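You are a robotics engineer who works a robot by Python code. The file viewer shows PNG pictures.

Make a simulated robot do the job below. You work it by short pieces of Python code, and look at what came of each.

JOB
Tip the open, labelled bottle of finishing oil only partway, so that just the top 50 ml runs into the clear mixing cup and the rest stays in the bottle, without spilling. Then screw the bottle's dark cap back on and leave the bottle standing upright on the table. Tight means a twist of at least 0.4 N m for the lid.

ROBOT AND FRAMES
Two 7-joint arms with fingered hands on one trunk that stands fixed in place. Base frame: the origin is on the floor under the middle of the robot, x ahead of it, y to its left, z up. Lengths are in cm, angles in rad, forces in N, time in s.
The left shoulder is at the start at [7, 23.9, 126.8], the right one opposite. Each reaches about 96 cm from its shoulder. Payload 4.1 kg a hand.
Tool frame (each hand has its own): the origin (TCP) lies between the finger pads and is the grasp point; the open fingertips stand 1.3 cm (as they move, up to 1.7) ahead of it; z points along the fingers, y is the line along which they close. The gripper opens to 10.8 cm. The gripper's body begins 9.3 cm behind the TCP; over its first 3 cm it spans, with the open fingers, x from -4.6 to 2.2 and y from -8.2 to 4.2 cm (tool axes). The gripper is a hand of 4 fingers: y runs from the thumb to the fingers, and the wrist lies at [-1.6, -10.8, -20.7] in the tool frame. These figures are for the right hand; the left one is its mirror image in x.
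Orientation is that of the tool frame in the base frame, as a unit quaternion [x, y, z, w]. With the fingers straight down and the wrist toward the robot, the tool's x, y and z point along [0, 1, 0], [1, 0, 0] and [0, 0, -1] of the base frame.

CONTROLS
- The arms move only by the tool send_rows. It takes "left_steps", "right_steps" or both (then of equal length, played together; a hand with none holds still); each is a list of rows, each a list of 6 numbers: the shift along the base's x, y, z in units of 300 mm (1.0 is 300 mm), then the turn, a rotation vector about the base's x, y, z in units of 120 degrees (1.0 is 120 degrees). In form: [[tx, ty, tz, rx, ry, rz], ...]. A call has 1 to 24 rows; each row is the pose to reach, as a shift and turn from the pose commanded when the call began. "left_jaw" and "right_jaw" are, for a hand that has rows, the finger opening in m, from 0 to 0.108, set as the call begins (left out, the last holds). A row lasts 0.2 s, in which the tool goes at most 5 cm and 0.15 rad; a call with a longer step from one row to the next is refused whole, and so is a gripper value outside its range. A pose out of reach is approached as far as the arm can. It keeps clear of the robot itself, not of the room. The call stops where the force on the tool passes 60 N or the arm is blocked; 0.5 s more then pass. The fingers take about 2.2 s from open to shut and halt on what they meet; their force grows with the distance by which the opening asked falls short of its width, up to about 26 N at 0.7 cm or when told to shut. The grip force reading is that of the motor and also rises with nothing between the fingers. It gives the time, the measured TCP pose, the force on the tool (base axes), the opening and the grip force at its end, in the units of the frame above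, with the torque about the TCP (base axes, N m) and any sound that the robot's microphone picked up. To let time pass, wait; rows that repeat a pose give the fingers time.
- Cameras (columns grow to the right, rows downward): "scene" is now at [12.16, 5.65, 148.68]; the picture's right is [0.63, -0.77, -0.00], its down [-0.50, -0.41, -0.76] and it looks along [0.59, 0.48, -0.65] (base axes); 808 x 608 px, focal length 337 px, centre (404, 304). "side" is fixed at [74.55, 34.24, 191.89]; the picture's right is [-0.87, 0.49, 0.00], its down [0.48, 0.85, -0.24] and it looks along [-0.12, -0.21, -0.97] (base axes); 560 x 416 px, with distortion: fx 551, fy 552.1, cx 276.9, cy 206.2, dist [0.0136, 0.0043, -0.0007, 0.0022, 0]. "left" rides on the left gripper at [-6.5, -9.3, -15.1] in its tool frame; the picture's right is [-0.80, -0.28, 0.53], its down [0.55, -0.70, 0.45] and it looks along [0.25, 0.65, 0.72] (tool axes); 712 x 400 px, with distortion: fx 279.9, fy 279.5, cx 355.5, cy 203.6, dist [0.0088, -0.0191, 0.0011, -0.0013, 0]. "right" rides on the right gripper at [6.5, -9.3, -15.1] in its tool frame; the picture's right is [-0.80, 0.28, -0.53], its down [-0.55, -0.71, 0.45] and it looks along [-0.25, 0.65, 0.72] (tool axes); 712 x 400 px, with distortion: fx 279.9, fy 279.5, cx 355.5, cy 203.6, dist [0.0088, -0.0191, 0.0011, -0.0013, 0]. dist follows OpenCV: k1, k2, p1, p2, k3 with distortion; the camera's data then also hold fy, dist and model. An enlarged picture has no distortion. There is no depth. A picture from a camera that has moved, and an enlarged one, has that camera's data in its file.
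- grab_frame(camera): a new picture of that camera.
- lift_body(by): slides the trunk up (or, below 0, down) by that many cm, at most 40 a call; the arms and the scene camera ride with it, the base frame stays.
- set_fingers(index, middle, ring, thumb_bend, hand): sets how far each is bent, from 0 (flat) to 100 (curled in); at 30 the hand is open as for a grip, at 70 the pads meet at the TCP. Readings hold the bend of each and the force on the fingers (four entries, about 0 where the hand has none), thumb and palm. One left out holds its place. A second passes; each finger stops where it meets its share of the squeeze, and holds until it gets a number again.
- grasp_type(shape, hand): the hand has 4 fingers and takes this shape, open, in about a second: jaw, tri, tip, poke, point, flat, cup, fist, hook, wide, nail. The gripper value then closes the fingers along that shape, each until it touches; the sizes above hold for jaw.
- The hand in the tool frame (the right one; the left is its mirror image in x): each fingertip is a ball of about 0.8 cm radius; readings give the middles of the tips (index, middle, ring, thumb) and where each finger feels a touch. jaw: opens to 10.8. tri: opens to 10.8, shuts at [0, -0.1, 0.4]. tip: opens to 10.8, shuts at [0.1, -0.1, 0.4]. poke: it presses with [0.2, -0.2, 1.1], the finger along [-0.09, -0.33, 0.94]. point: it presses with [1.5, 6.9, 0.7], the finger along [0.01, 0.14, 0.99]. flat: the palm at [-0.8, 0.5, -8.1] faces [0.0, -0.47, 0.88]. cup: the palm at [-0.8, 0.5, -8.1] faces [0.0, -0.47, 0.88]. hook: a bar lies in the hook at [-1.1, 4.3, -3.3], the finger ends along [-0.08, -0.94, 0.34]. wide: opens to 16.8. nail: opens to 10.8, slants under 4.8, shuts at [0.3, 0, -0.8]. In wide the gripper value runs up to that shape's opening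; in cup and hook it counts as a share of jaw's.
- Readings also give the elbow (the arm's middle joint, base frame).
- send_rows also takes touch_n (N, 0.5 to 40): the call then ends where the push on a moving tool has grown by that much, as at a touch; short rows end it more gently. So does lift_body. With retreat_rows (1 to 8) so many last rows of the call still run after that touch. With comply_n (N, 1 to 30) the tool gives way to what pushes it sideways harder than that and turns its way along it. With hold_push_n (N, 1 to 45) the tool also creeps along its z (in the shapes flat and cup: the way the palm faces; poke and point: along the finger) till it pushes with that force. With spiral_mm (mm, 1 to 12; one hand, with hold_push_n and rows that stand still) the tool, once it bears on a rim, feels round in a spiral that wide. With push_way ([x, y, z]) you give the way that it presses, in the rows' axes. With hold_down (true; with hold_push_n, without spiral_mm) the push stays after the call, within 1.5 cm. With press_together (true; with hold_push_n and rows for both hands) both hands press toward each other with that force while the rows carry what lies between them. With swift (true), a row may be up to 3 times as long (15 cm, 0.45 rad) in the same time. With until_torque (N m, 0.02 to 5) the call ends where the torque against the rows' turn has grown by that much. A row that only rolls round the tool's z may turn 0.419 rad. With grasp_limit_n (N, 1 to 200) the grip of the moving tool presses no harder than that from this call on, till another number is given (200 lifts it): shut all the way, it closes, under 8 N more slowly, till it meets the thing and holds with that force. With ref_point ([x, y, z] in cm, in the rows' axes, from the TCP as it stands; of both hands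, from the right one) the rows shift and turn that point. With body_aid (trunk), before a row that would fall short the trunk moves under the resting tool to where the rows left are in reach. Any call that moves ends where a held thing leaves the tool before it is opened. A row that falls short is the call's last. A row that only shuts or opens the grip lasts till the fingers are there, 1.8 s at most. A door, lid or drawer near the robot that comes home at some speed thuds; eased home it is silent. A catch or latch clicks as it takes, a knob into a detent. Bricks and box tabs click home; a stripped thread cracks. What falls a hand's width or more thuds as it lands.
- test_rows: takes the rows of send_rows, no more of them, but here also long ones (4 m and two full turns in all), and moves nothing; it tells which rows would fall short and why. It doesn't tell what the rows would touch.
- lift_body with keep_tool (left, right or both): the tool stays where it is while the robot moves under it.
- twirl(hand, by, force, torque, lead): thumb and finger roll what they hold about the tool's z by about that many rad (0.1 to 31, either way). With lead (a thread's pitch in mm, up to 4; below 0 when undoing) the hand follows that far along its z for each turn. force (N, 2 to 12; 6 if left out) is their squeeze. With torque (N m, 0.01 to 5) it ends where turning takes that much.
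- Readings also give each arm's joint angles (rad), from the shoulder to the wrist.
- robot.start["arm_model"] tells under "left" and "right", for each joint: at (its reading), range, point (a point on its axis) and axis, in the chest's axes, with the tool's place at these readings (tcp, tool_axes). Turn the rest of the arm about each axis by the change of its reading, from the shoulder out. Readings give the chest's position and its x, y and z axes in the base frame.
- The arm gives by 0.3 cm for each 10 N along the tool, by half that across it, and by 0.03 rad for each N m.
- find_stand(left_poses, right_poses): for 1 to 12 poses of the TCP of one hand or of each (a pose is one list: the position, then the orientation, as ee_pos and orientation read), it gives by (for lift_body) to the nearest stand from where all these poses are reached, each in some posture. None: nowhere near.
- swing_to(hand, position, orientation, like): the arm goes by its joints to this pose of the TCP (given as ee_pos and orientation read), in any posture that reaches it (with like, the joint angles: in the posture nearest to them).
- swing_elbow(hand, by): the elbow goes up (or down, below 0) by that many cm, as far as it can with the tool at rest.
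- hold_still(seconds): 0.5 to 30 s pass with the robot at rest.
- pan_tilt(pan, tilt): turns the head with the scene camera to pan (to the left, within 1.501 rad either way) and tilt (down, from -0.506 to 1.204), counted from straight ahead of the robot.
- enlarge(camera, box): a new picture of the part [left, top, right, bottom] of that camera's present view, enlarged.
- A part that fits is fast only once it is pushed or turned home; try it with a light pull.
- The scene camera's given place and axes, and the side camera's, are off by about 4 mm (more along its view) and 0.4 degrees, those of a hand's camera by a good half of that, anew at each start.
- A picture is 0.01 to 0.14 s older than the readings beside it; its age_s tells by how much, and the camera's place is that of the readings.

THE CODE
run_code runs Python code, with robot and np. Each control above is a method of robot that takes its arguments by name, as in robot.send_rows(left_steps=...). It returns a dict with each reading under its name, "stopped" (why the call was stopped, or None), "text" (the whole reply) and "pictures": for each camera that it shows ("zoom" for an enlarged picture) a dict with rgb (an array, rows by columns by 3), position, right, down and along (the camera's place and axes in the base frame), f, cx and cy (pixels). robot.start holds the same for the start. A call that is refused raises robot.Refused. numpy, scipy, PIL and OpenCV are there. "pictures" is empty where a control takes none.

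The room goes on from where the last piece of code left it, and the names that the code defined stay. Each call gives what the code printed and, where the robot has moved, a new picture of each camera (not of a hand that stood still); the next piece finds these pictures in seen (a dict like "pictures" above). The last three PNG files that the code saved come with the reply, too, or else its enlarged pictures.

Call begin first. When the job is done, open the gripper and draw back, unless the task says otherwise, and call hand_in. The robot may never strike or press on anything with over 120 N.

Request:
begin()

```text
The code runs in /workdir/runs/start0.
clock: 0.0
left_ee_pos: [46.64, 49.18, 124.15]
left_orientation: [0.707, 0.708, -0.002, 0.0]
left_wrist_force: [-0.2, 0.2, -0.1]
left_ft_torque: [-0.01, 0.01, -0.03]
left_opening: 10.77
left_gripper_force: 0.1
left_shape: jaw
left_bend: [30.0, 30.0, 30.0, 30.0]
left_finger forces: [0.0, 0.0, 0.1, 0.0, 0.0, 0.1]
left_fingertips: [[-0.91, 6.12, 0.42], [0.98, 6.05, 0.41], [2.86, 6.14, 0.0], [0.65, -6.06, 0.15]]
left_joint angles: [0.009, 1.485, 0.602, 2.251, 1.491, -1.585, 0.634]
left_elbow: [9.72, 62.28, 125.39]
right_ee_pos: [65.72, -6.44, 118.52]
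right_orientation: [0.707, 0.707, -0.001, 0.0]
right_wrist_force: [0.2, 0.5, -0.7]
right_ft_torque: [-0.02, -0.01, -0.03]
right_opening: 10.75
right_gripper_force: 0.1
right_shape: jaw
right_bend: [30.0, 30.0, 30.0, 30.0]
right_finger forces: [0.1, 0.0, 0.0, 0.0, 0.0, 0.1]
right_fingertips: [[0.86, 6.1, 0.44], [-1.02, 6.3, 0.42], [-2.79, 6.23, -0.02], [-0.72, -6.09, 0.23]]
right_joint angles: [1.426, 0.761, -0.846, 1.655, -2.122, 1.662, -2.107]
right_elbow: [44.64, -38.45, 130.27]
trunk travel left (down, up): [-77.5, 16.5]
chest position: [0.47, 0.19, 126.84]
chest axes: [[1.0, 0.0004, -0.0035], [-0.0004, 1.0, -0.0015], [0.0035, 0.0015, 1.0]]
head pan, tilt: [0.684, 0.705]
at 0 s; pictures: scene, right, left, side
```

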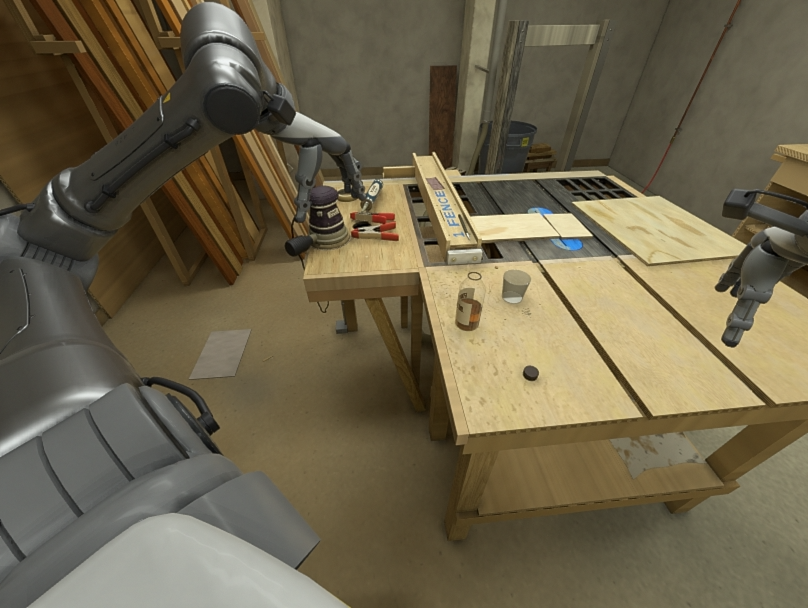

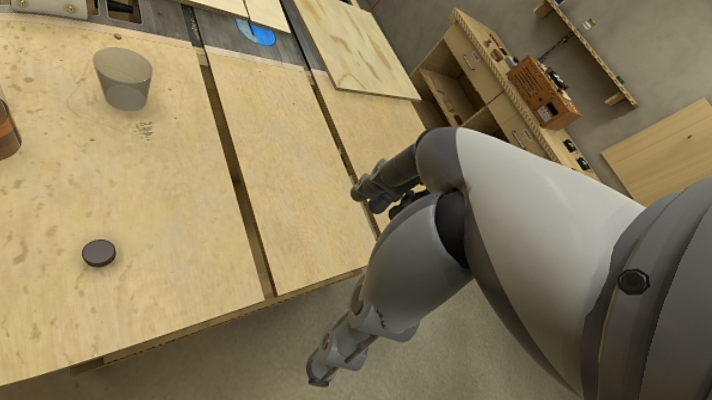

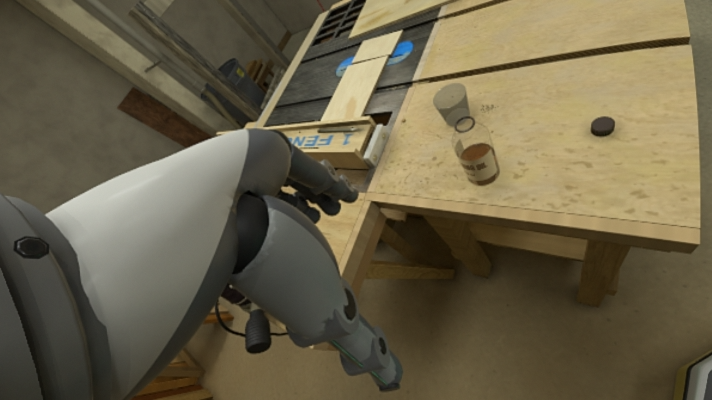

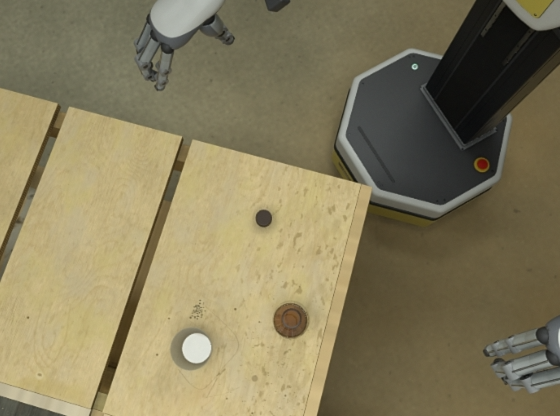

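```python
import numpy as np, cv2
from PIL import Image
print(robot.start.keys())
print(robot.start['arm_model'])
for k,v in robot.start['pictures'].items():
    print(k,{a:b for a,b in v.items() if a!='rgb'})
def save(n,p): Image.fromarray(p['rgb'] if isinstance(p,dict) else p).save(n)
r=robot.enlarge(camera='scene',box=[435,255,555,345]); z1=r['pictures']['zoom']; save('a.png',z1); print({a:b for a,b in z1.items() if a!='rgb'}, z1['rgb'].shape)
r=robot.enlarge(camera='side',box=[150,190,350,390]); z2=r['pictures']['zoom']; save('b.png',z2); print({a:b for a,b in z2.items() if a!='rgb'}, z2['rgb'].shape)
r=robot.enlarge(camera='left',box=[410,70,630,200]); z3=r['pictures']['zoom']; save('c.png',z3); print({a:b for a,b in z3.items() if a!='rgb'}, z3['rgb'].shape)
```

```text
dict_keys(['stopped', 'text', 'clock', 'left_ee_pos', 'left_orientation', 'left_wrist_force', 'left_ft_torque', 'left_opening', 'left_gripper_force', 'left_shape', 'left_bend', 'left_finger forces', 'left_fingertips', 'left_joint angles', 'left_elbow', 'right_ee_pos', 'right_orientation', 'right_wrist_force', 'right_ft_torque', 'right_opening', 'right_gripper_force', 'right_shape', 'right_bend', 'right_finger forces', 'right_fingertips', 'right_joint angles', 'right_elbow', 'trunk travel left (down, up)', 'chest position', 'chest axes', 'head pan, tilt', 'pictures', 'arm_model'])
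{'left': {'at': [0.0096, 1.48545, 0.60161, 2.25235, 1.49086, -1.58493, 0.63373], 'range': [[-1.15192, 2.96706], [-0.40143, 2.56563], [-2.56563, 2.56563], [0.03491, 2.51327], [-2.86234, 2.86234], [-2.00713, 2.00713], [-3.00197, 3.00197]], 'point': [[6.55, 16.37, 0.08], [6.57, 23.73, 0.09], [6.62, 35.18, -0.87], [9.3, 62.03, -1.3], [17.61, 58.3, 4.9], [34.87, 50.24, 18.45], [38.21, 50.25, 14.08]], 'axis': [[0.001, -0.9549, -0.297], [0.9999, -0.0028, 0.0127], [-0.0039, -0.9965, 0.0836], [0.5761, -0.0706, -0.8143], [-0.6323, 0.5928, -0.4988], [-0.4702, -0.8053, -0.361], [-0.6067, -0.0021, 0.7949]], 'slides': [False, False, False, False, False, False, False], 'tcp': [45.82, 48.67, -2.18], 'tool_axes': [[-0.0005, 1.0, 0.0022], [1.0, 0.0005, 0.0061], [0.0061, 0.0022, -1.0]]}, 'right': {'at': [1.42628, 0.76166, -0.84701, 1.65422, -2.12267, 1.66173, -2.10679], 'range': [[-1.15192, 2.96706], [-0.40143, 2.56563], [-2.56563, 2.56563], [0.03491, 2.51327], [-2.86234, 2.86234], [-2.00713, 2.00713], [-3.00197, 3.00197]], 'point': [[6.55, -16.76, 0.03], [8.7, -23.57, 1.8], [18.87, -28.9, 1.93], [43.96, -38.74, 3.44], [50.54, -30.94, 7.61], [53.92, -8.4, 12.81], [57.25, -8.39, 8.43]], 'axis': [[-0.001, -0.9558, 0.2941], [-0.1406, -0.291, -0.9463], [0.886, -0.4637, 0.011], [-0.1874, -0.3362, 0.923], [0.349, 0.8555, 0.3825], [-0.6837, 0.5116, -0.5204], [0.6066, 0.0019, -0.795]], 'slides': [False, False, False, False, False, False, False], 'tcp': [64.86, -6.74, -7.82], 'tool_axes': [[-0.0004, 1.0, 0.0021], [1.0, 0.0004, 0.006], [0.006, 0.0021, -1.0]]}}
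scene {'position': array([ 12.16,   5.65, 148.68]), 'right': array([ 0.6323, -0.7747, -0.001 ]), 'down': array([-0.5049, -0.4111, -0.759 ]), 'along': array([ 0.5876,  0.4804, -0.6511]), 'f': 337.1, 'cx': 404.0, 'cy': 304.0, 'age_s': 0.101}
right {'position': array([ 56.29,   0.29, 133.7 ]), 'right': array([ 0.284 , -0.7962,  0.5343]), 'down': array([-0.7059, -0.5507, -0.4454]), 'along': array([ 0.6489, -0.2507, -0.7184]), 'f': 279.9, 'cx': 355.5, 'cy': 203.6, 'fy': 279.5, 'dist': array([ 0.0088, -0.0191,  0.0011, -0.0013,  0.    ]), 'model': 'radial', 'age_s': 0.088}
left {'position': array([ 37.59,  42.5 , 139.28]), 'right': array([-0.2833, -0.7983, -0.5314]), 'down': array([-0.7059,  0.5487, -0.4479]), 'along': array([ 0.6491,  0.2482, -0.7191]), 'f': 279.9, 'cx': 355.5, 'cy': 203.6, 'fy': 279.5, 'dist': array([ 0.0088, -0.0191,  0.0011, -0.0013,  0.    ]), 'model': 'radial', 'age_s': 0.103}
side {'position': array([ 74.55,  34.24, 191.89]), 'right': array([-0.8716,  0.4902,  0.    ]), 'down': array([ 0.4764,  0.847 , -0.236 ]), 'along': array([-0.1157, -0.2057, -0.9717]), 'f': 551.0, 'cx': 276.9, 'cy': 206.2, 'fy': 552.1, 'dist': array([ 0.0136,  0.0043, -0.0007,  0.0022,  0.    ]), 'model': 'radial', 'age_s': 0.088}
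{'position': array([ 12.16,   5.65, 148.68]), 'right': array([ 0.6323, -0.7747, -0.001 ]), 'down': array([-0.5049, -0.4111, -0.759 ]), 'along': array([ 0.5876,  0.4804, -0.6511]), 'f': 2269.5, 'cx': -208.7, 'cy': 330.9, 'age_s': 0.101} (608, 808, 3)
{'position': array([ 74.55,  34.24, 191.89]), 'right': array([-0.8716,  0.4902,  0.    ]), 'down': array([ 0.4764,  0.847 , -0.236 ]), 'along': array([-0.1157, -0.2057, -0.9717]), 'f': 1142.4, 'cx': 335.9, 'cy': 33.5, 'age_s': 0.088} (414, 560, 3)
{'position': array([ 37.59,  42.5 , 139.28]), 'right': array([-0.2833, -0.7983, -0.5314]), 'down': array([-0.7059,  0.5487, -0.4479]), 'along': array([ 0.6491,  0.2482, -0.7191]), 'f': 832.6, 'cx': -143.7, 'cy': 408.3, 'age_s': 0.103} (398, 712, 3)
at 0 s; pictures: a.png, b.png, c.png
```

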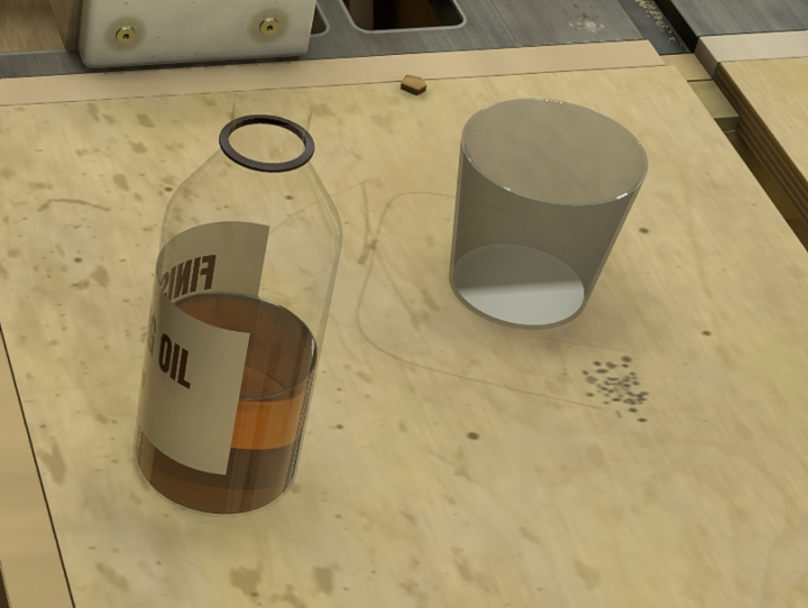

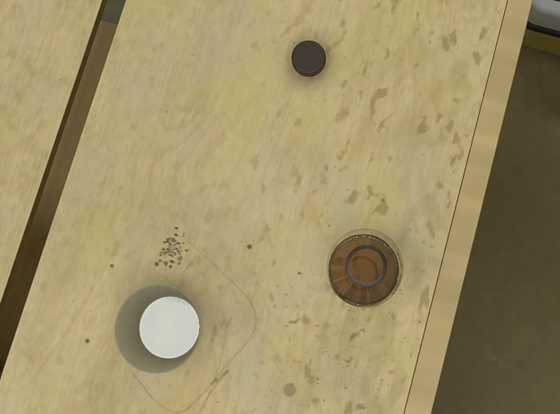

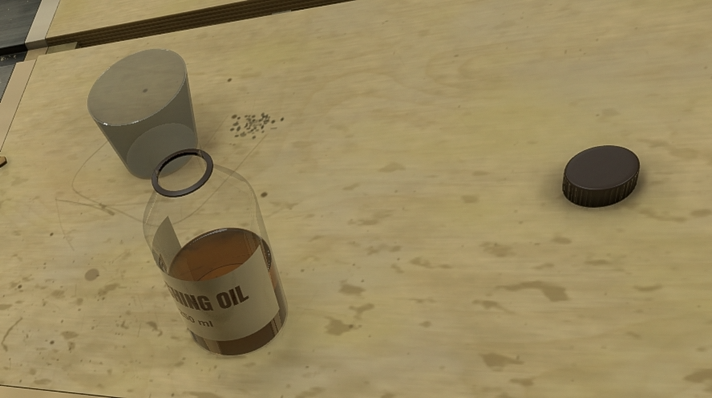

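```python
def ray(c,u,v):
    if 'dist' in c and c.get('dist') is not None:
        K=np.array([[c['f'],0,c['cx']],[0,c.get('fy',c['f']),c['cy']],[0,0,1]])
        x,y=cv2.undistortPoints(np.array([[[u,v]]],float),K,np.array(c['dist'],float))[0,0]
    else:
        x=(u-c['cx'])/c['f']; y=(v-c['cy'])/c.get('fy',c['f'])
    d=np.array(c['right'])*x+np.array(c['down'])*y+np.array(c['along'])
    return np.array(c['position'],float),d/np.linalg.norm(d)
def proj(c,P):
    P=np.atleast_2d(np.array(P,float))-c['position']
    q=np.stack([P@c['right'],P@c['down'],P@c['along']],1)
    if 'dist' in c and c.get('dist') is not None:
        K=np.array([[c['f'],0,c['cx']],[0,c.get('fy',c['f']),c['cy']],[0,0,1]])
        return cv2.projectPoints(q,np.zeros(3),np.zeros(3),K,np.array(c['dist'],float))[0][:,0]
    return np.stack([q[:,0]/q[:,2]*c['f']+c['cx'],q[:,1]/q[:,2]*c.get('fy',c['f'])+c['cy']],1)
def tri(*obs):
    A=np.zeros((3,3));b=np.zeros(3);R=[]
    for c,u,v in obs:
        o,d=ray(c,u,v);M=np.eye(3)-np.outer(d,d);A+=M;b+=M@o;R.append((o,M))
    P=np.linalg.solve(A,b)
    return P.round(2),[round(float(np.linalg.norm(M@(P-o))),2) for o,M in R]
def onz(c,u,v,z):
    o,d=ray(c,u,v);return (o+d*(z-o[2])/d[2]).round(2)
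def zoom(cam,box,name=None):
    z=robot.enlarge(camera=cam,box=[int(b) for b in box])['pictures']['zoom']
    if name: save(name,z)
    return z
print('ring',tri((z1,266,143),(z2,366,266),(z3,182,172)))
print('cupbottom',tri((z1,519,283),(z2,169,327)))
print('cuptop',tri((z1,554,151),(z2,157,328),(z3,138,87)))
print('cap top',tri((z2,308,58),(z3,601,166)))
print('speckles',tri((z1,617,386),(z2,171,248),(z3,255,125)))
z4=zoom('scene',[448,262,498,337],'a.png')
z5=zoom('right',[60,215,140,285],'b.png')
z6=zoom('left',[445,105,515,195],'c.png')
```

```text
ring (array([ 70.84,  32.62, 103.34]), [0.17, 0.17, 0.05])
cupbottom (array([87.93, 28.34, 88.6 ]), [0.08, 0.08])
cuptop (array([87.91, 28.32, 95.24]), [0.16, 0.11, 0.16])
cap top (array([65.71, 13.3 , 89.54]), [0.04, 0.04])
speckles (array([84.63, 22.47, 88.27]), [0.18, 0.22, 0.18])
at 0 s; pictures: a.png, b.png, c.png
```

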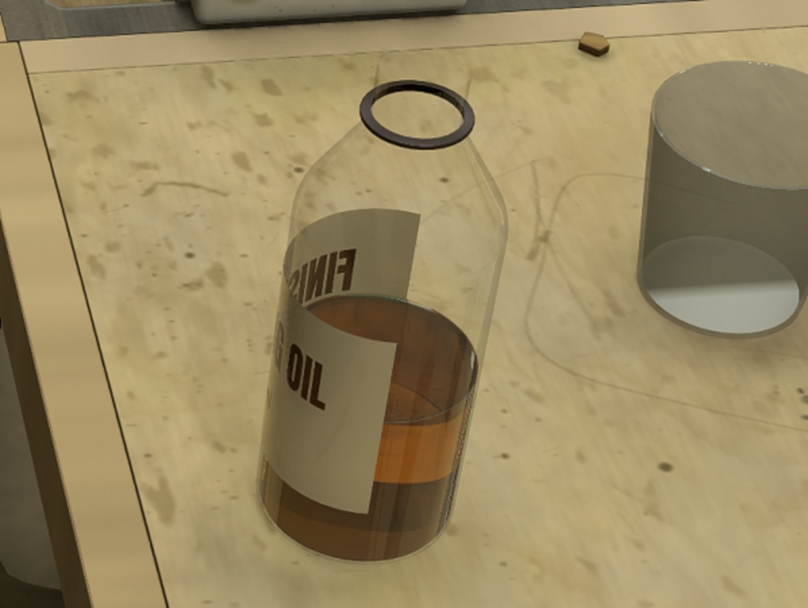

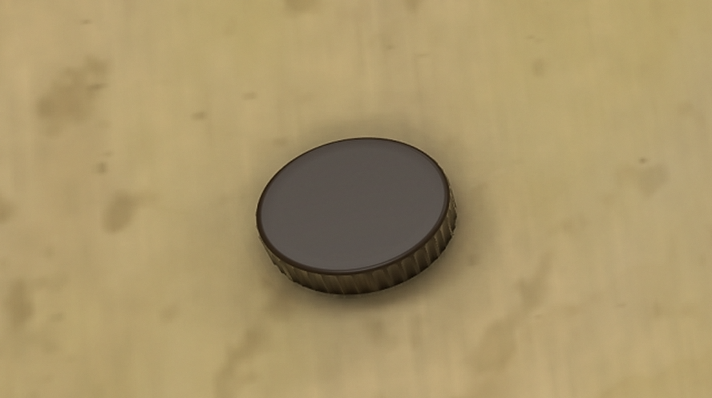

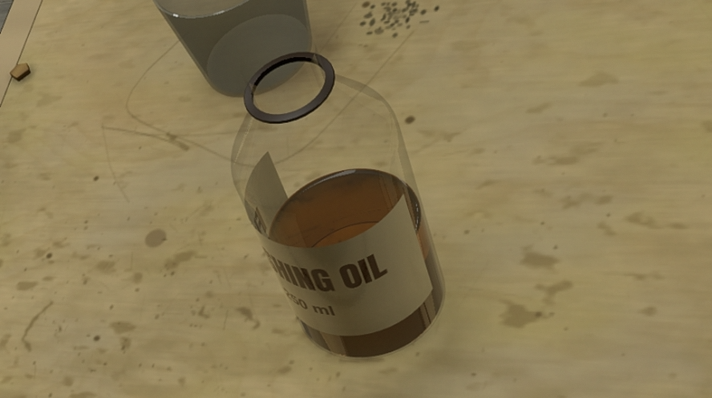

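```python
from scipy.spatial.transform import Rotation as Ro, Slerp
from scipy.optimize import least_squares
S=robot.start['pictures']
for n,(u,v) in dict(corner=(456,437),leftfar=(421,271),front2=(640,417),fenceL=(447,264),fenceR=(482,261),ext1=(305,278)).items():
    print(n,onz(S['scene'],u,v,88.2))
print(onz(S['side'],372,186,88.2),onz(S['side'],192,141,88.2),onz(S['side'],318,414,88.2))
AM=robot.start['arm_model']
def fk(hand,q,chest=None,full=False):
    m=AM[hand];R=np.eye(3);t=np.zeros(3);pts=[]
    for i in range(7):
        a=np.array(m['axis'][i]);a/=np.linalg.norm(a);p=np.array(m['point'][i])
        pts.append(R@p+t)
        Ri=Ro.from_rotvec(a*(q[i]-m['at'][i])).as_matrix()
        t=R@(p-Ri@p)+t;R=R@Ri
    P=R@np.array(m['tcp'])+t;Rt=R@np.array(m['tool_axes']).T
    c=np.array(ST['chest position']) if chest is None else np.array(chest);C=np.array(ST['chest axes']).T
    if full: return C@P+c,C@Rt,[C@p+c for p in pts]
    return C@P+c,C@Rt
ST=dict(robot.start)
for h in('left','right'):
    print(fk(h,ST[h+'_joint angles'])[0],ST[h+'_ee_pos'])
def ik(hand,P,R,q0,chest=None,w=0.02):
    rg=np.array(AM[hand]['range']);q0=np.clip(q0,rg[:,0]+.03,rg[:,1]-.03)
    def f(q):
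        p,r=fk(hand,q,chest)
        return np.r_[p-P,30*Ro.from_matrix(r@R.T).as_rotvec(),w*(q-q0)]
    s=least_squares(f,q0,bounds=(rg[:,0]+.02,rg[:,1]-.02))
    return s.x,np.linalg.norm(s.fun[:6])
r=robot.hold_still(seconds=5);print(r['text'])
```

```text
corner [43.07 18.29 88.2 ]
leftfar [82.29 56.14 88.2 ]
front2 [69.62 -7.68 88.2 ]
fenceL [90.64 52.03 88.2 ]
fenceR [99.23 44.21 88.2 ]
ext1 [57.18 81.18 88.2 ]
[44.05 17.86 88.2 ] [70.42 -7.65 88.2 ] [74.42 48.8  88.2 ]
[ 46.26853032  48.91887405 124.41294803] [46.64, 49.18, 124.15]
[ 65.25799349  -6.48090995 118.81597424] [65.72, -6.44, 118.52]
clock: 5.0
left_ee_pos: [46.66, 49.15, 124.13]
left_orientation: [0.707, 0.707, -0.002, 0.0]
left_wrist_force: [-0.2, 0.4, -0.2]
left_mean force: [0.07, -0.01, 0.05]
left_ft_torque: [0.01, -0.01, -0.03]
left_opening: 10.77
left_gripper_force: 0.1
left_shape: jaw
left_bend: [30.0, 30.0, 30.0, 30.0]
left_finger forces: [0.1, 0.1, 0.0, 0.1, 0.0, 0.0]
left_fingertips: [[-0.91, 6.12, 0.42], [0.98, 6.05, 0.41], [2.86, 6.14, 0.0], [0.65, -6.06, 0.15]]
left_joint angles: [0.009, 1.485, 0.6, 2.251, 1.492, -1.585, 0.634]
left_elbow: [9.72, 62.28, 125.39]
right_ee_pos: [65.7, -6.47, 118.53]
right_orientation: [0.707, 0.707, -0.001, 0.0]
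right_wrist_force: [0.1, -0.5, 0.7]
right_mean force: [0.1, 0.08, 0.06]
right_ft_torque: [0.01, 0.0, -0.01]
right_opening: 10.75
right_gripper_force: 0.1
right_shape: jaw
right_bend: [30.0, 30.0, 30.0, 30.0]
right_finger forces: [0.0, 0.1, 0.0, 0.1, 0.0, 0.1]
right_fingertips: [[0.86, 6.1, 0.44], [-1.02, 6.3, 0.42], [-2.79, 6.23, -0.02], [-0.72, -6.09, 0.23]]
right_joint angles: [1.428, 0.761, -0.846, 1.655, -2.122, 1.663, -2.107]
right_elbow: [44.49, -38.53, 130.42]
trunk travel left (down, up): [-77.5, 16.5]
chest position: [0.47, 0.19, 126.84]
chest axes: [[1.0, 0.0, -0.0035], [0.0, 1.0, -0.0015], [0.0035, 0.0015, 1.0]]
head pan, tilt: [0.684, 0.705]
at 5 s; pictures: scene, side
```

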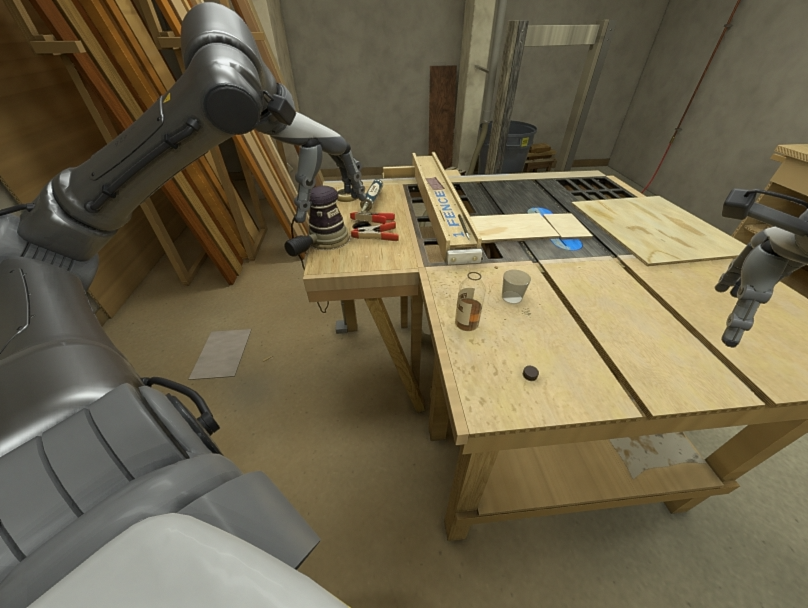

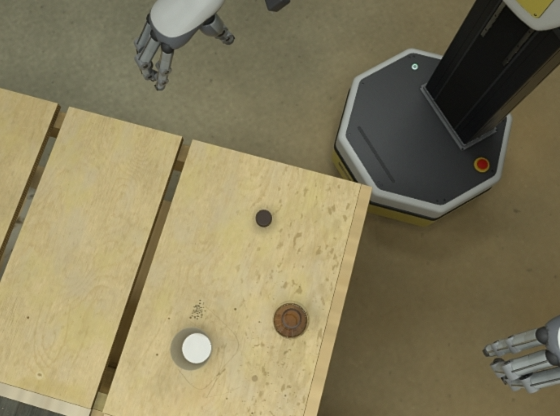

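```python
def upd(r):
    global ST
    ST.update({k:v for k,v in r.items() if k!='pictures'});return r
upd(r)
def pose(h): return np.array(ST[h+'_ee_pos'],float),Ro.from_quat(ST[h+'_orientation']).as_matrix()
def Rz(d): return Ro.from_euler('z',d,degrees=True).as_matrix()
def Rax(a,d): a=np.array(a,float);return Ro.from_rotvec(a/np.linalg.norm(a)*np.radians(d)).as_matrix()
RD=np.array([[0,1,0],[1,0,0],[0,0,-1]],float).T
def Rdown(head,pitch=0): return Rz(head)@Rax([0,-1,0],pitch)@RD
def mkrows(h,P,R=None,step=3.0,rstep=0.11,n=None,ease=True):
    p0,R0=pose(h);R=R0 if R is None else R
    d=np.array(P,float)-p0;rv=Ro.from_matrix(R@R0.T).as_rotvec()
    if n is None: n=max(1,int(np.ceil(max(np.linalg.norm(d)/step,np.linalg.norm(rv)/rstep))))
    return [list(np.r_[d/30*s,rv/np.radians(120)*s]) for s in np.arange(1,n+1)/n]
def brief(h):
    p,R=pose(h)
    print(h,'t',ST['clock'],'p',p,'F',ST[h+'_wrist_force'],'T',ST[h+'_ft_torque'],'open',ST[h+'_opening'],'grip',ST[h+'_gripper_force'],'stopped',ST['stopped'])
def move(h,P,R=None,jaw=None,step=3.0,rstep=0.11,quiet=False,**kw):
    rows=np.array(mkrows(h,P,R,step,rstep));base=np.zeros(6)
    for i in range(0,len(rows),24):
        ch=rows[i:i+24]-base;base=rows[min(i+23,len(rows)-1)]
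        a={h+'_steps':ch.tolist()}
        if jaw is not None: a[h+'_jaw']=jaw
        r=upd(robot.send_rows(**a,**kw))
        if r['stopped']: break
    if not quiet: brief(h)
    return r
def test(h,P,R=None):
    rows=mkrows(h,P,R)
    if len(rows)>24: rows=mkrows(h,P,R,n=24)
    print(robot.test_rows(**{h+'_steps':rows})['text'])
Robs=Rdown(50,25)
test('right',[80,0,104],Robs)
test('right',[82.5,2.1,96],Robs)
def Rside(head):
    z=np.array([np.cos(np.radians(head)),np.sin(np.radians(head)),0]);x=np.array([0,0,-1.]);return np.stack([x,np.cross(z,x),z],1)
for ch in (126.84,116.84):
  for head in (40,20,0,-20):
    q,e=ik('left',np.array([70.8,32.6,96]),Rside(head),np.array([0.6,0.4,0.0,1.3,0,0,0]),chest=[0.47,0.19,ch])
    print(ch,head,q.round(2),round(e,2),fk('left',q,[0.47,0.19,ch],True)[2][3].round(1))
```

```text
right hand would fall short: row 8, 9 (row 8: joint 7 at its end (1 is at the shoulder); short by 1.9 cm and 0.087 rad; another posture of the arm reaches the last pose; with body_aid the robot looks for a place from which the rows are in reach)
right fingertips at the last pose, as now bent (base frame): [[82.8, 4.9, 106.3], [84.4, 3.8, 106.3], [85.6, 2.5, 106.7], [76.9, -4.6, 101.3]]
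every row is in reach
right fingertips at the last pose, as now bent (base frame): [[85.3, 7.0, 98.3], [86.9, 5.9, 98.3], [88.1, 4.6, 98.7], [79.4, -2.5, 93.3]]
126.84 40 [ 0.6  -0.38  0.43  1.33  1.14  1.23 -0.19] 0.0 [27.8  8.7 97.8]
126.84 20 [ 0.35 -0.38  0.34  1.66  1.41  0.78 -0.41] 0.0 [21.1  9.8 93.9]
126.84 0 [ 0.16 -0.    0.08  1.83  2.07  0.72 -0.64] 0.0 [16.2 23.7 89.5]
126.84 -20 [ 0.31 -0.38  0.53  1.76  0.2  -0.31  0.92] 0.0 [19.6 10.5 93. ]
116.84 40 [ 0.61 -0.38  0.34  1.58  1.25  1.23 -0.48] 0.0 [28.2  8.4 88.2]
116.84 20 [ 0.41 -0.38  0.32  1.88  1.64  0.82 -0.77] 0.0 [22.6  9.5 84.6]
116.84 0 [ 0.32 -0.33  0.33  1.66 -1.39 -0.48  2.5 ] 0.0 [20.6 11.7 82.9]
116.84 -20 [ 0.39 -0.38  0.49  1.92 -0.08 -0.52  1.17] 0.0 [22.1 10.  84.2]
at 5 s; pictures: scene, side
```

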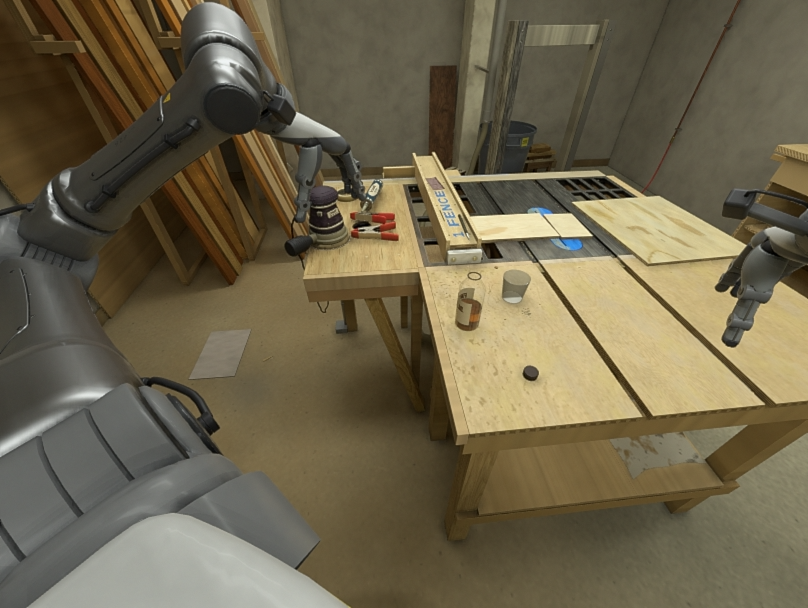

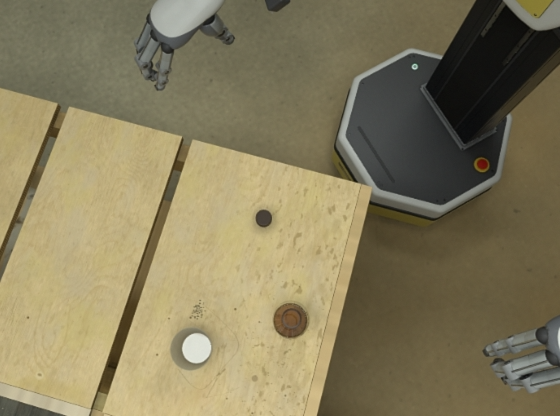

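```python
Robs=Rdown(40,25)
test('right',[80,0,98],Robs)
r=move('right',[80,0,98],Robs);print(ST['right_joint angles'],ST['right_elbow'])
```

```text
every row is in reach
right fingertips at the last pose, as now bent (base frame): [[83.6, 4.3, 100.3], [84.9, 2.9, 100.3], [86.0, 1.4, 100.7], [76.2, -4.1, 95.3]]
right t 9.0 p [7.969e+01 3.000e-02 9.813e+01] F [0.4, -0.6, 0.3] T [0.02, -0.02, 0.01] open 10.75 grip 0.0 stopped None
[1.56, 0.634, -1.833, 1.157, -2.126, 0.044, -2.238] [46.26, -32.99, 130.55]
at 9 s; pictures: scene, right, side
```

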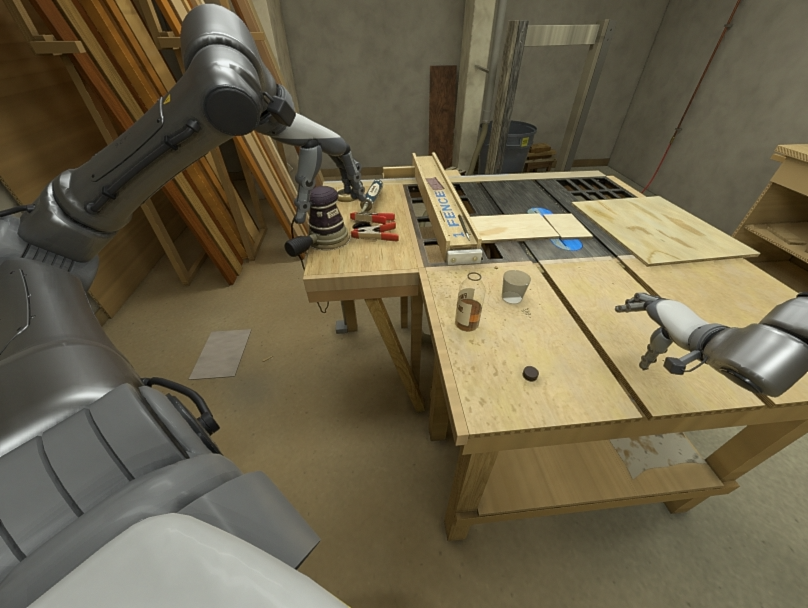

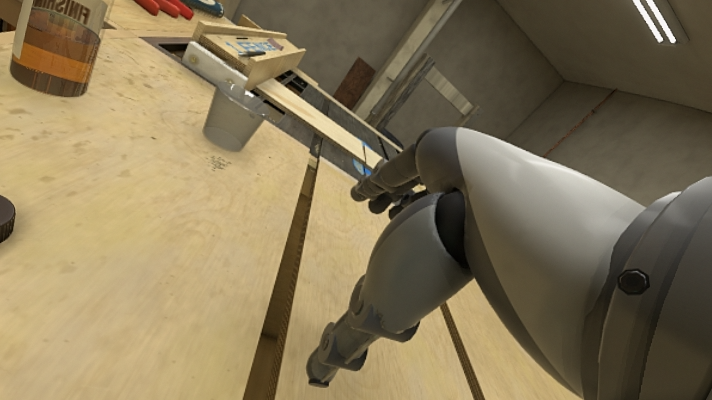

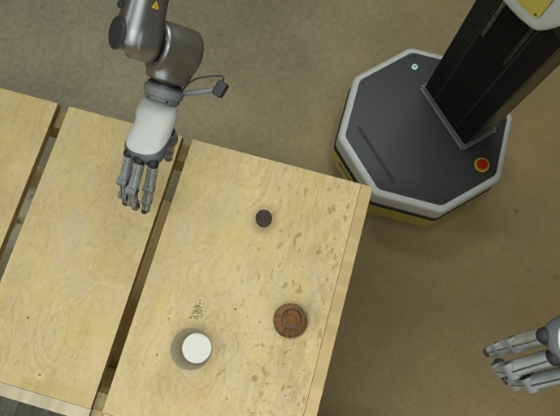

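```python
zc1=zoom('right',[190,70,300,160],'a.png')
zb1=zoom('right',[0,0,130,105],'b.png')
p,R=pose('right');q=np.array(ST['right_joint angles']);q2=q.copy();q2[4]+=np.pi;q2[6]+=np.pi;q2[5]*=-1
r=move('right',p+[-3,-3,6],R)
p,R=pose('right')
try:
    r=upd(robot.swing_to(hand='right',position=p.tolist(),orientation=Ro.from_matrix(R).as_quat().tolist(),like=q2.tolist()))
    brief('right');print(ST['right_joint angles'],ST['right_elbow'])
except robot.Refused as e: print(e)
```

```text
right t 10.2 p [ 76.78  -2.93 103.97] F [0.5, 0.3, 0.2] T [0.0, 0.01, -0.02] open 10.75 grip 0.1 stopped None
right t 14.4 p [ 76.89  -3.11 104.01] F [0.3, 0.3, 0.0] T [0.01, 0.02, 0.02] open 10.75 grip 0.0 stopped None
[1.164, 0.803, -1.312, 1.669, 0.527, -0.483, 0.965] [41.33, -42.46, 120.38]
at 14 s; pictures: scene, right, side, a.png, b.png
```

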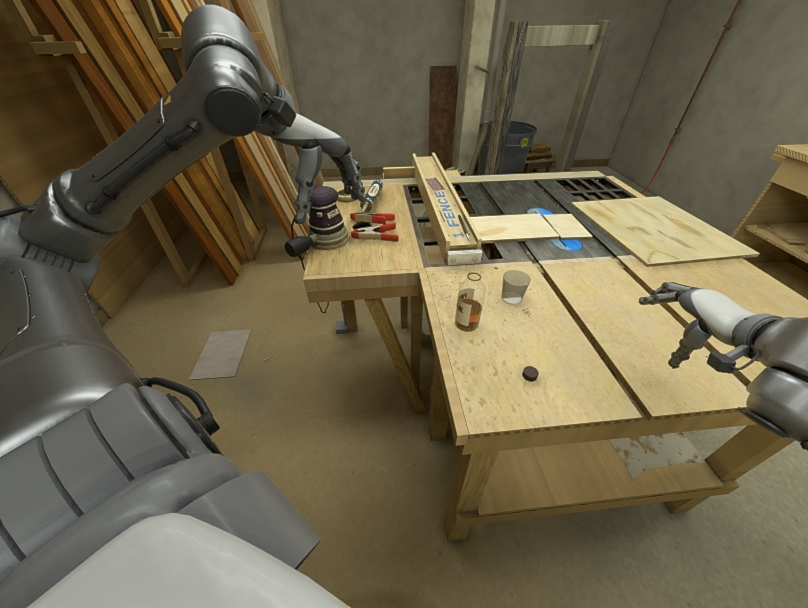

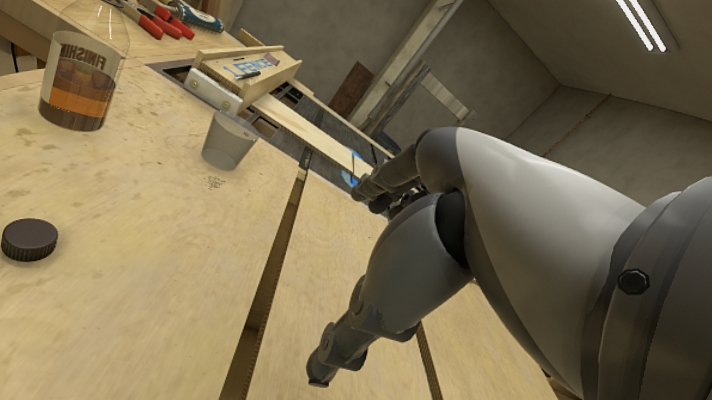

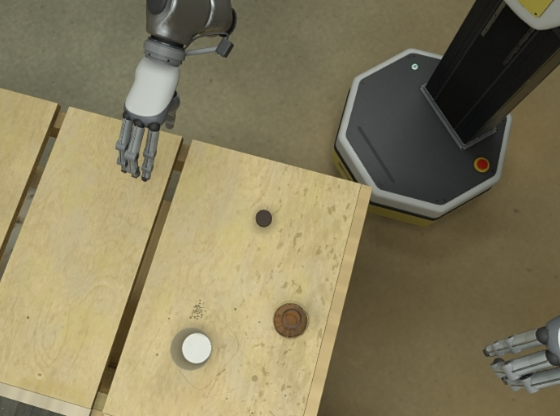

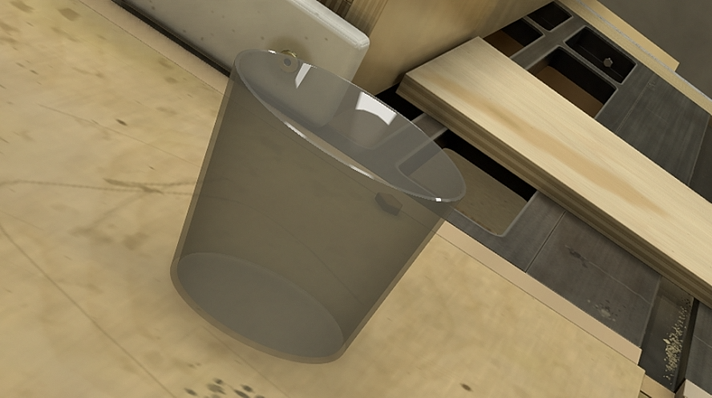

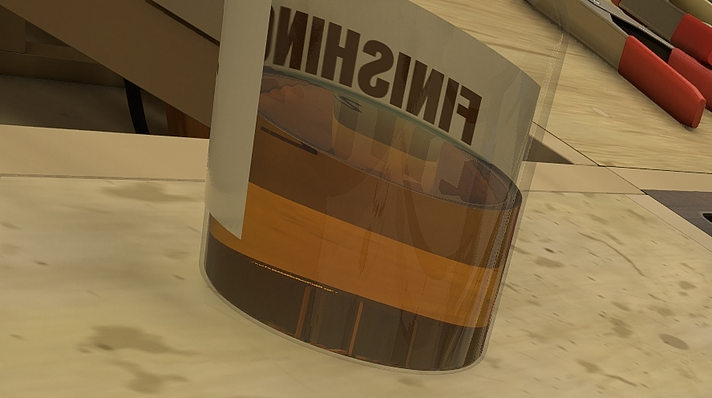

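```python
R2=Rdown(70,35)
test('right',[82,12,99],R2)
r=move('right',[82,12,99],R2);print(ST['right_joint angles'],ST['right_elbow'])
```

```text
every row is in reach
right fingertips at the last pose, as now bent (base frame): [[82.8, 17.4, 102.2], [84.6, 16.8, 102.2], [86.2, 16.0, 102.5], [80.9, 7.4, 95.3]]
right t 16.8 p [81.98 12.13 99.  ] F [-0.5, 0.3, 0.3] T [-0.02, -0.03, 0.0] open 10.75 grip 0.0 stopped None
[1.447, 0.286, -2.04, 0.733, 0.841, 0.627, 0.988] [46.75, -22.3, 121.69]
at 17 s; pictures: scene, right, side
```

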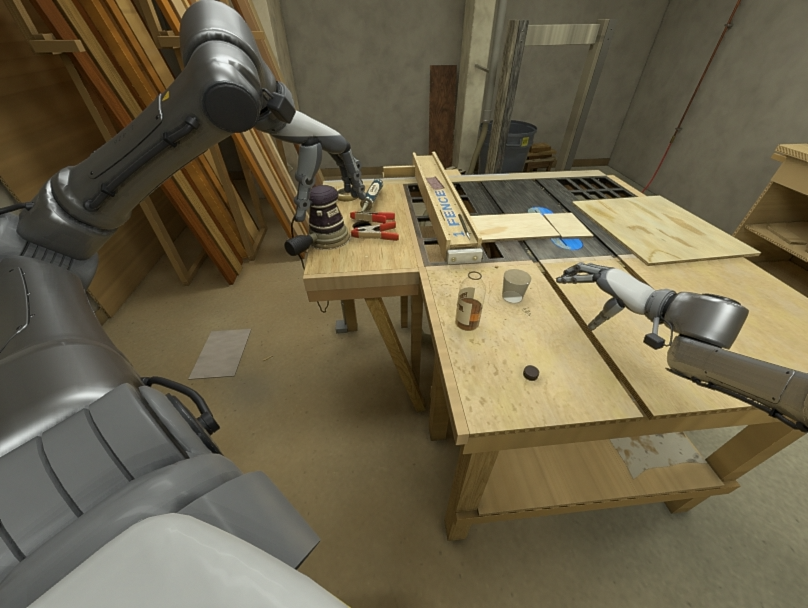

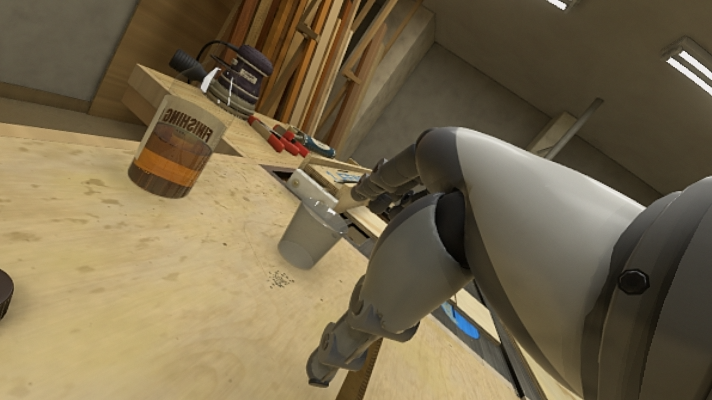

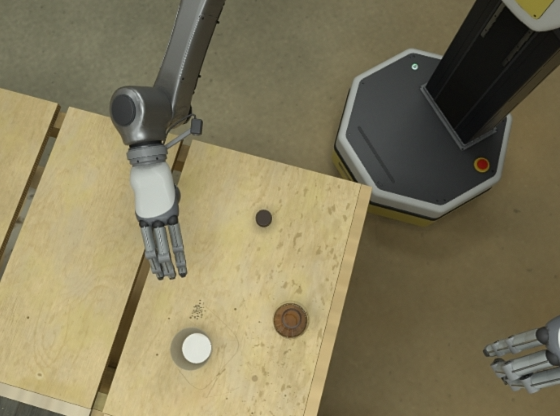

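```python
zb2=zoom('right',[110,110,240,205],'a.png')
zb3=zoom('right',[150,20,280,120],'b.png')
zc2=zoom('right',[265,190,365,275],'c.png')
print(zb2['position'])
```

```text
[ 70.16  -0.8  105.93]
at 17 s; pictures: a.png, b.png, c.png
```

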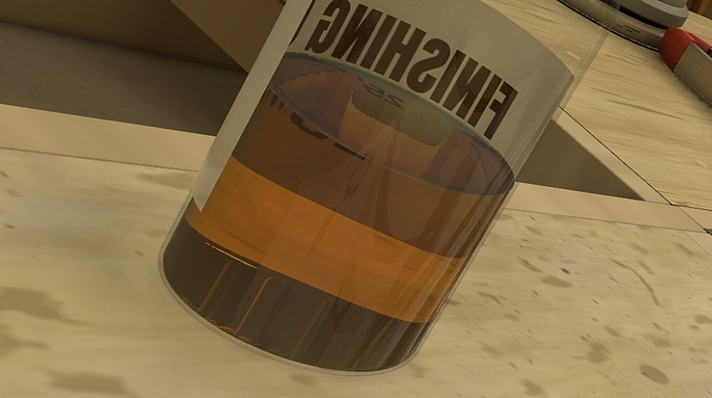

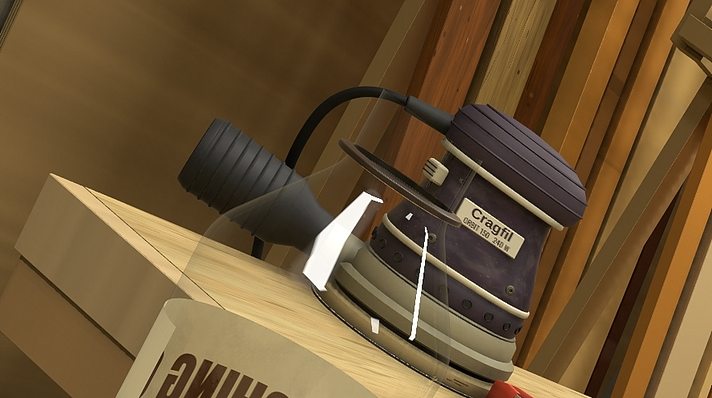

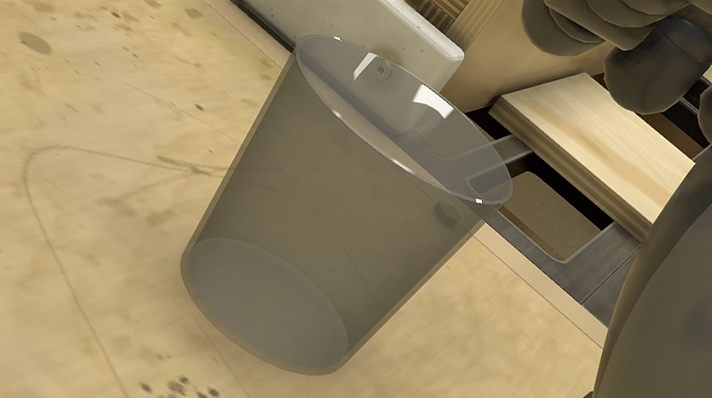

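```python
from PIL import ImageDraw
def rect(cs,C,z0,z1,w,sc=50,gain=1.0,grid=True):
    if isinstance(cs,dict): cs=[cs]
    c=cs[0];d=np.array([C[0],C[1],0])-c['position'];d[2]=0;d/=np.linalg.norm(d);rt=np.cross(d,[0,0,1])
    us=np.arange(-w,w,1/sc);zs=np.arange(z1,z0,-1/sc);U,Z=np.meshgrid(us,zs)
    P=np.array([C[0],C[1],0])+U[...,None]*rt+Z[...,None]*np.array([0,0,1.])
    out=np.zeros(U.shape+(3,),np.uint8)
    for c in cs:
        uv=proj(c,P.reshape(-1,3)).reshape(U.shape+(2,)).astype(np.float32)
        im=cv2.remap(c['rgb'],uv[...,0],uv[...,1],cv2.INTER_CUBIC)
        m=(uv[...,0]>0)&(uv[...,1]>0)&(uv[...,0]<c['rgb'].shape[1]-1)&(uv[...,1]<c['rgb'].shape[0]-1)
        out[m]=im[m]
    out=np.clip(out*float(gain),0,255).astype(np.uint8)
    I=Image.fromarray(out);D=ImageDraw.Draw(I)
    if grid:
        for z in range(int(np.ceil(z0)),int(z1)+1):
            y=(z1-z)*sc;D.line([0,y,12,y],fill=(0,255,255));D.text((14,y-5),str(z),fill=(0,255,255))
        for u in range(-int(w),int(w)+1):
            x=(u+w)*sc;D.line([x,0,x,10],fill=(0,255,255));D.text((x,10),str(u),fill=(0,255,255))
    return np.array(I)
zb4=zoom('right',[130,70,260,160])
save('a.png',rect([zb4,zb2,zb3],(70.84,32.62),86,107,5,50,1.3))
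save('b.png',rect([zb3],(70.84,32.62),98,107,5,100,1.7))
save('c.png',rect([zc2],(87.92,28.33),86,98,5,80,1.4))
```

```text
at 17 s; pictures: a.png, b.png, c.png
```

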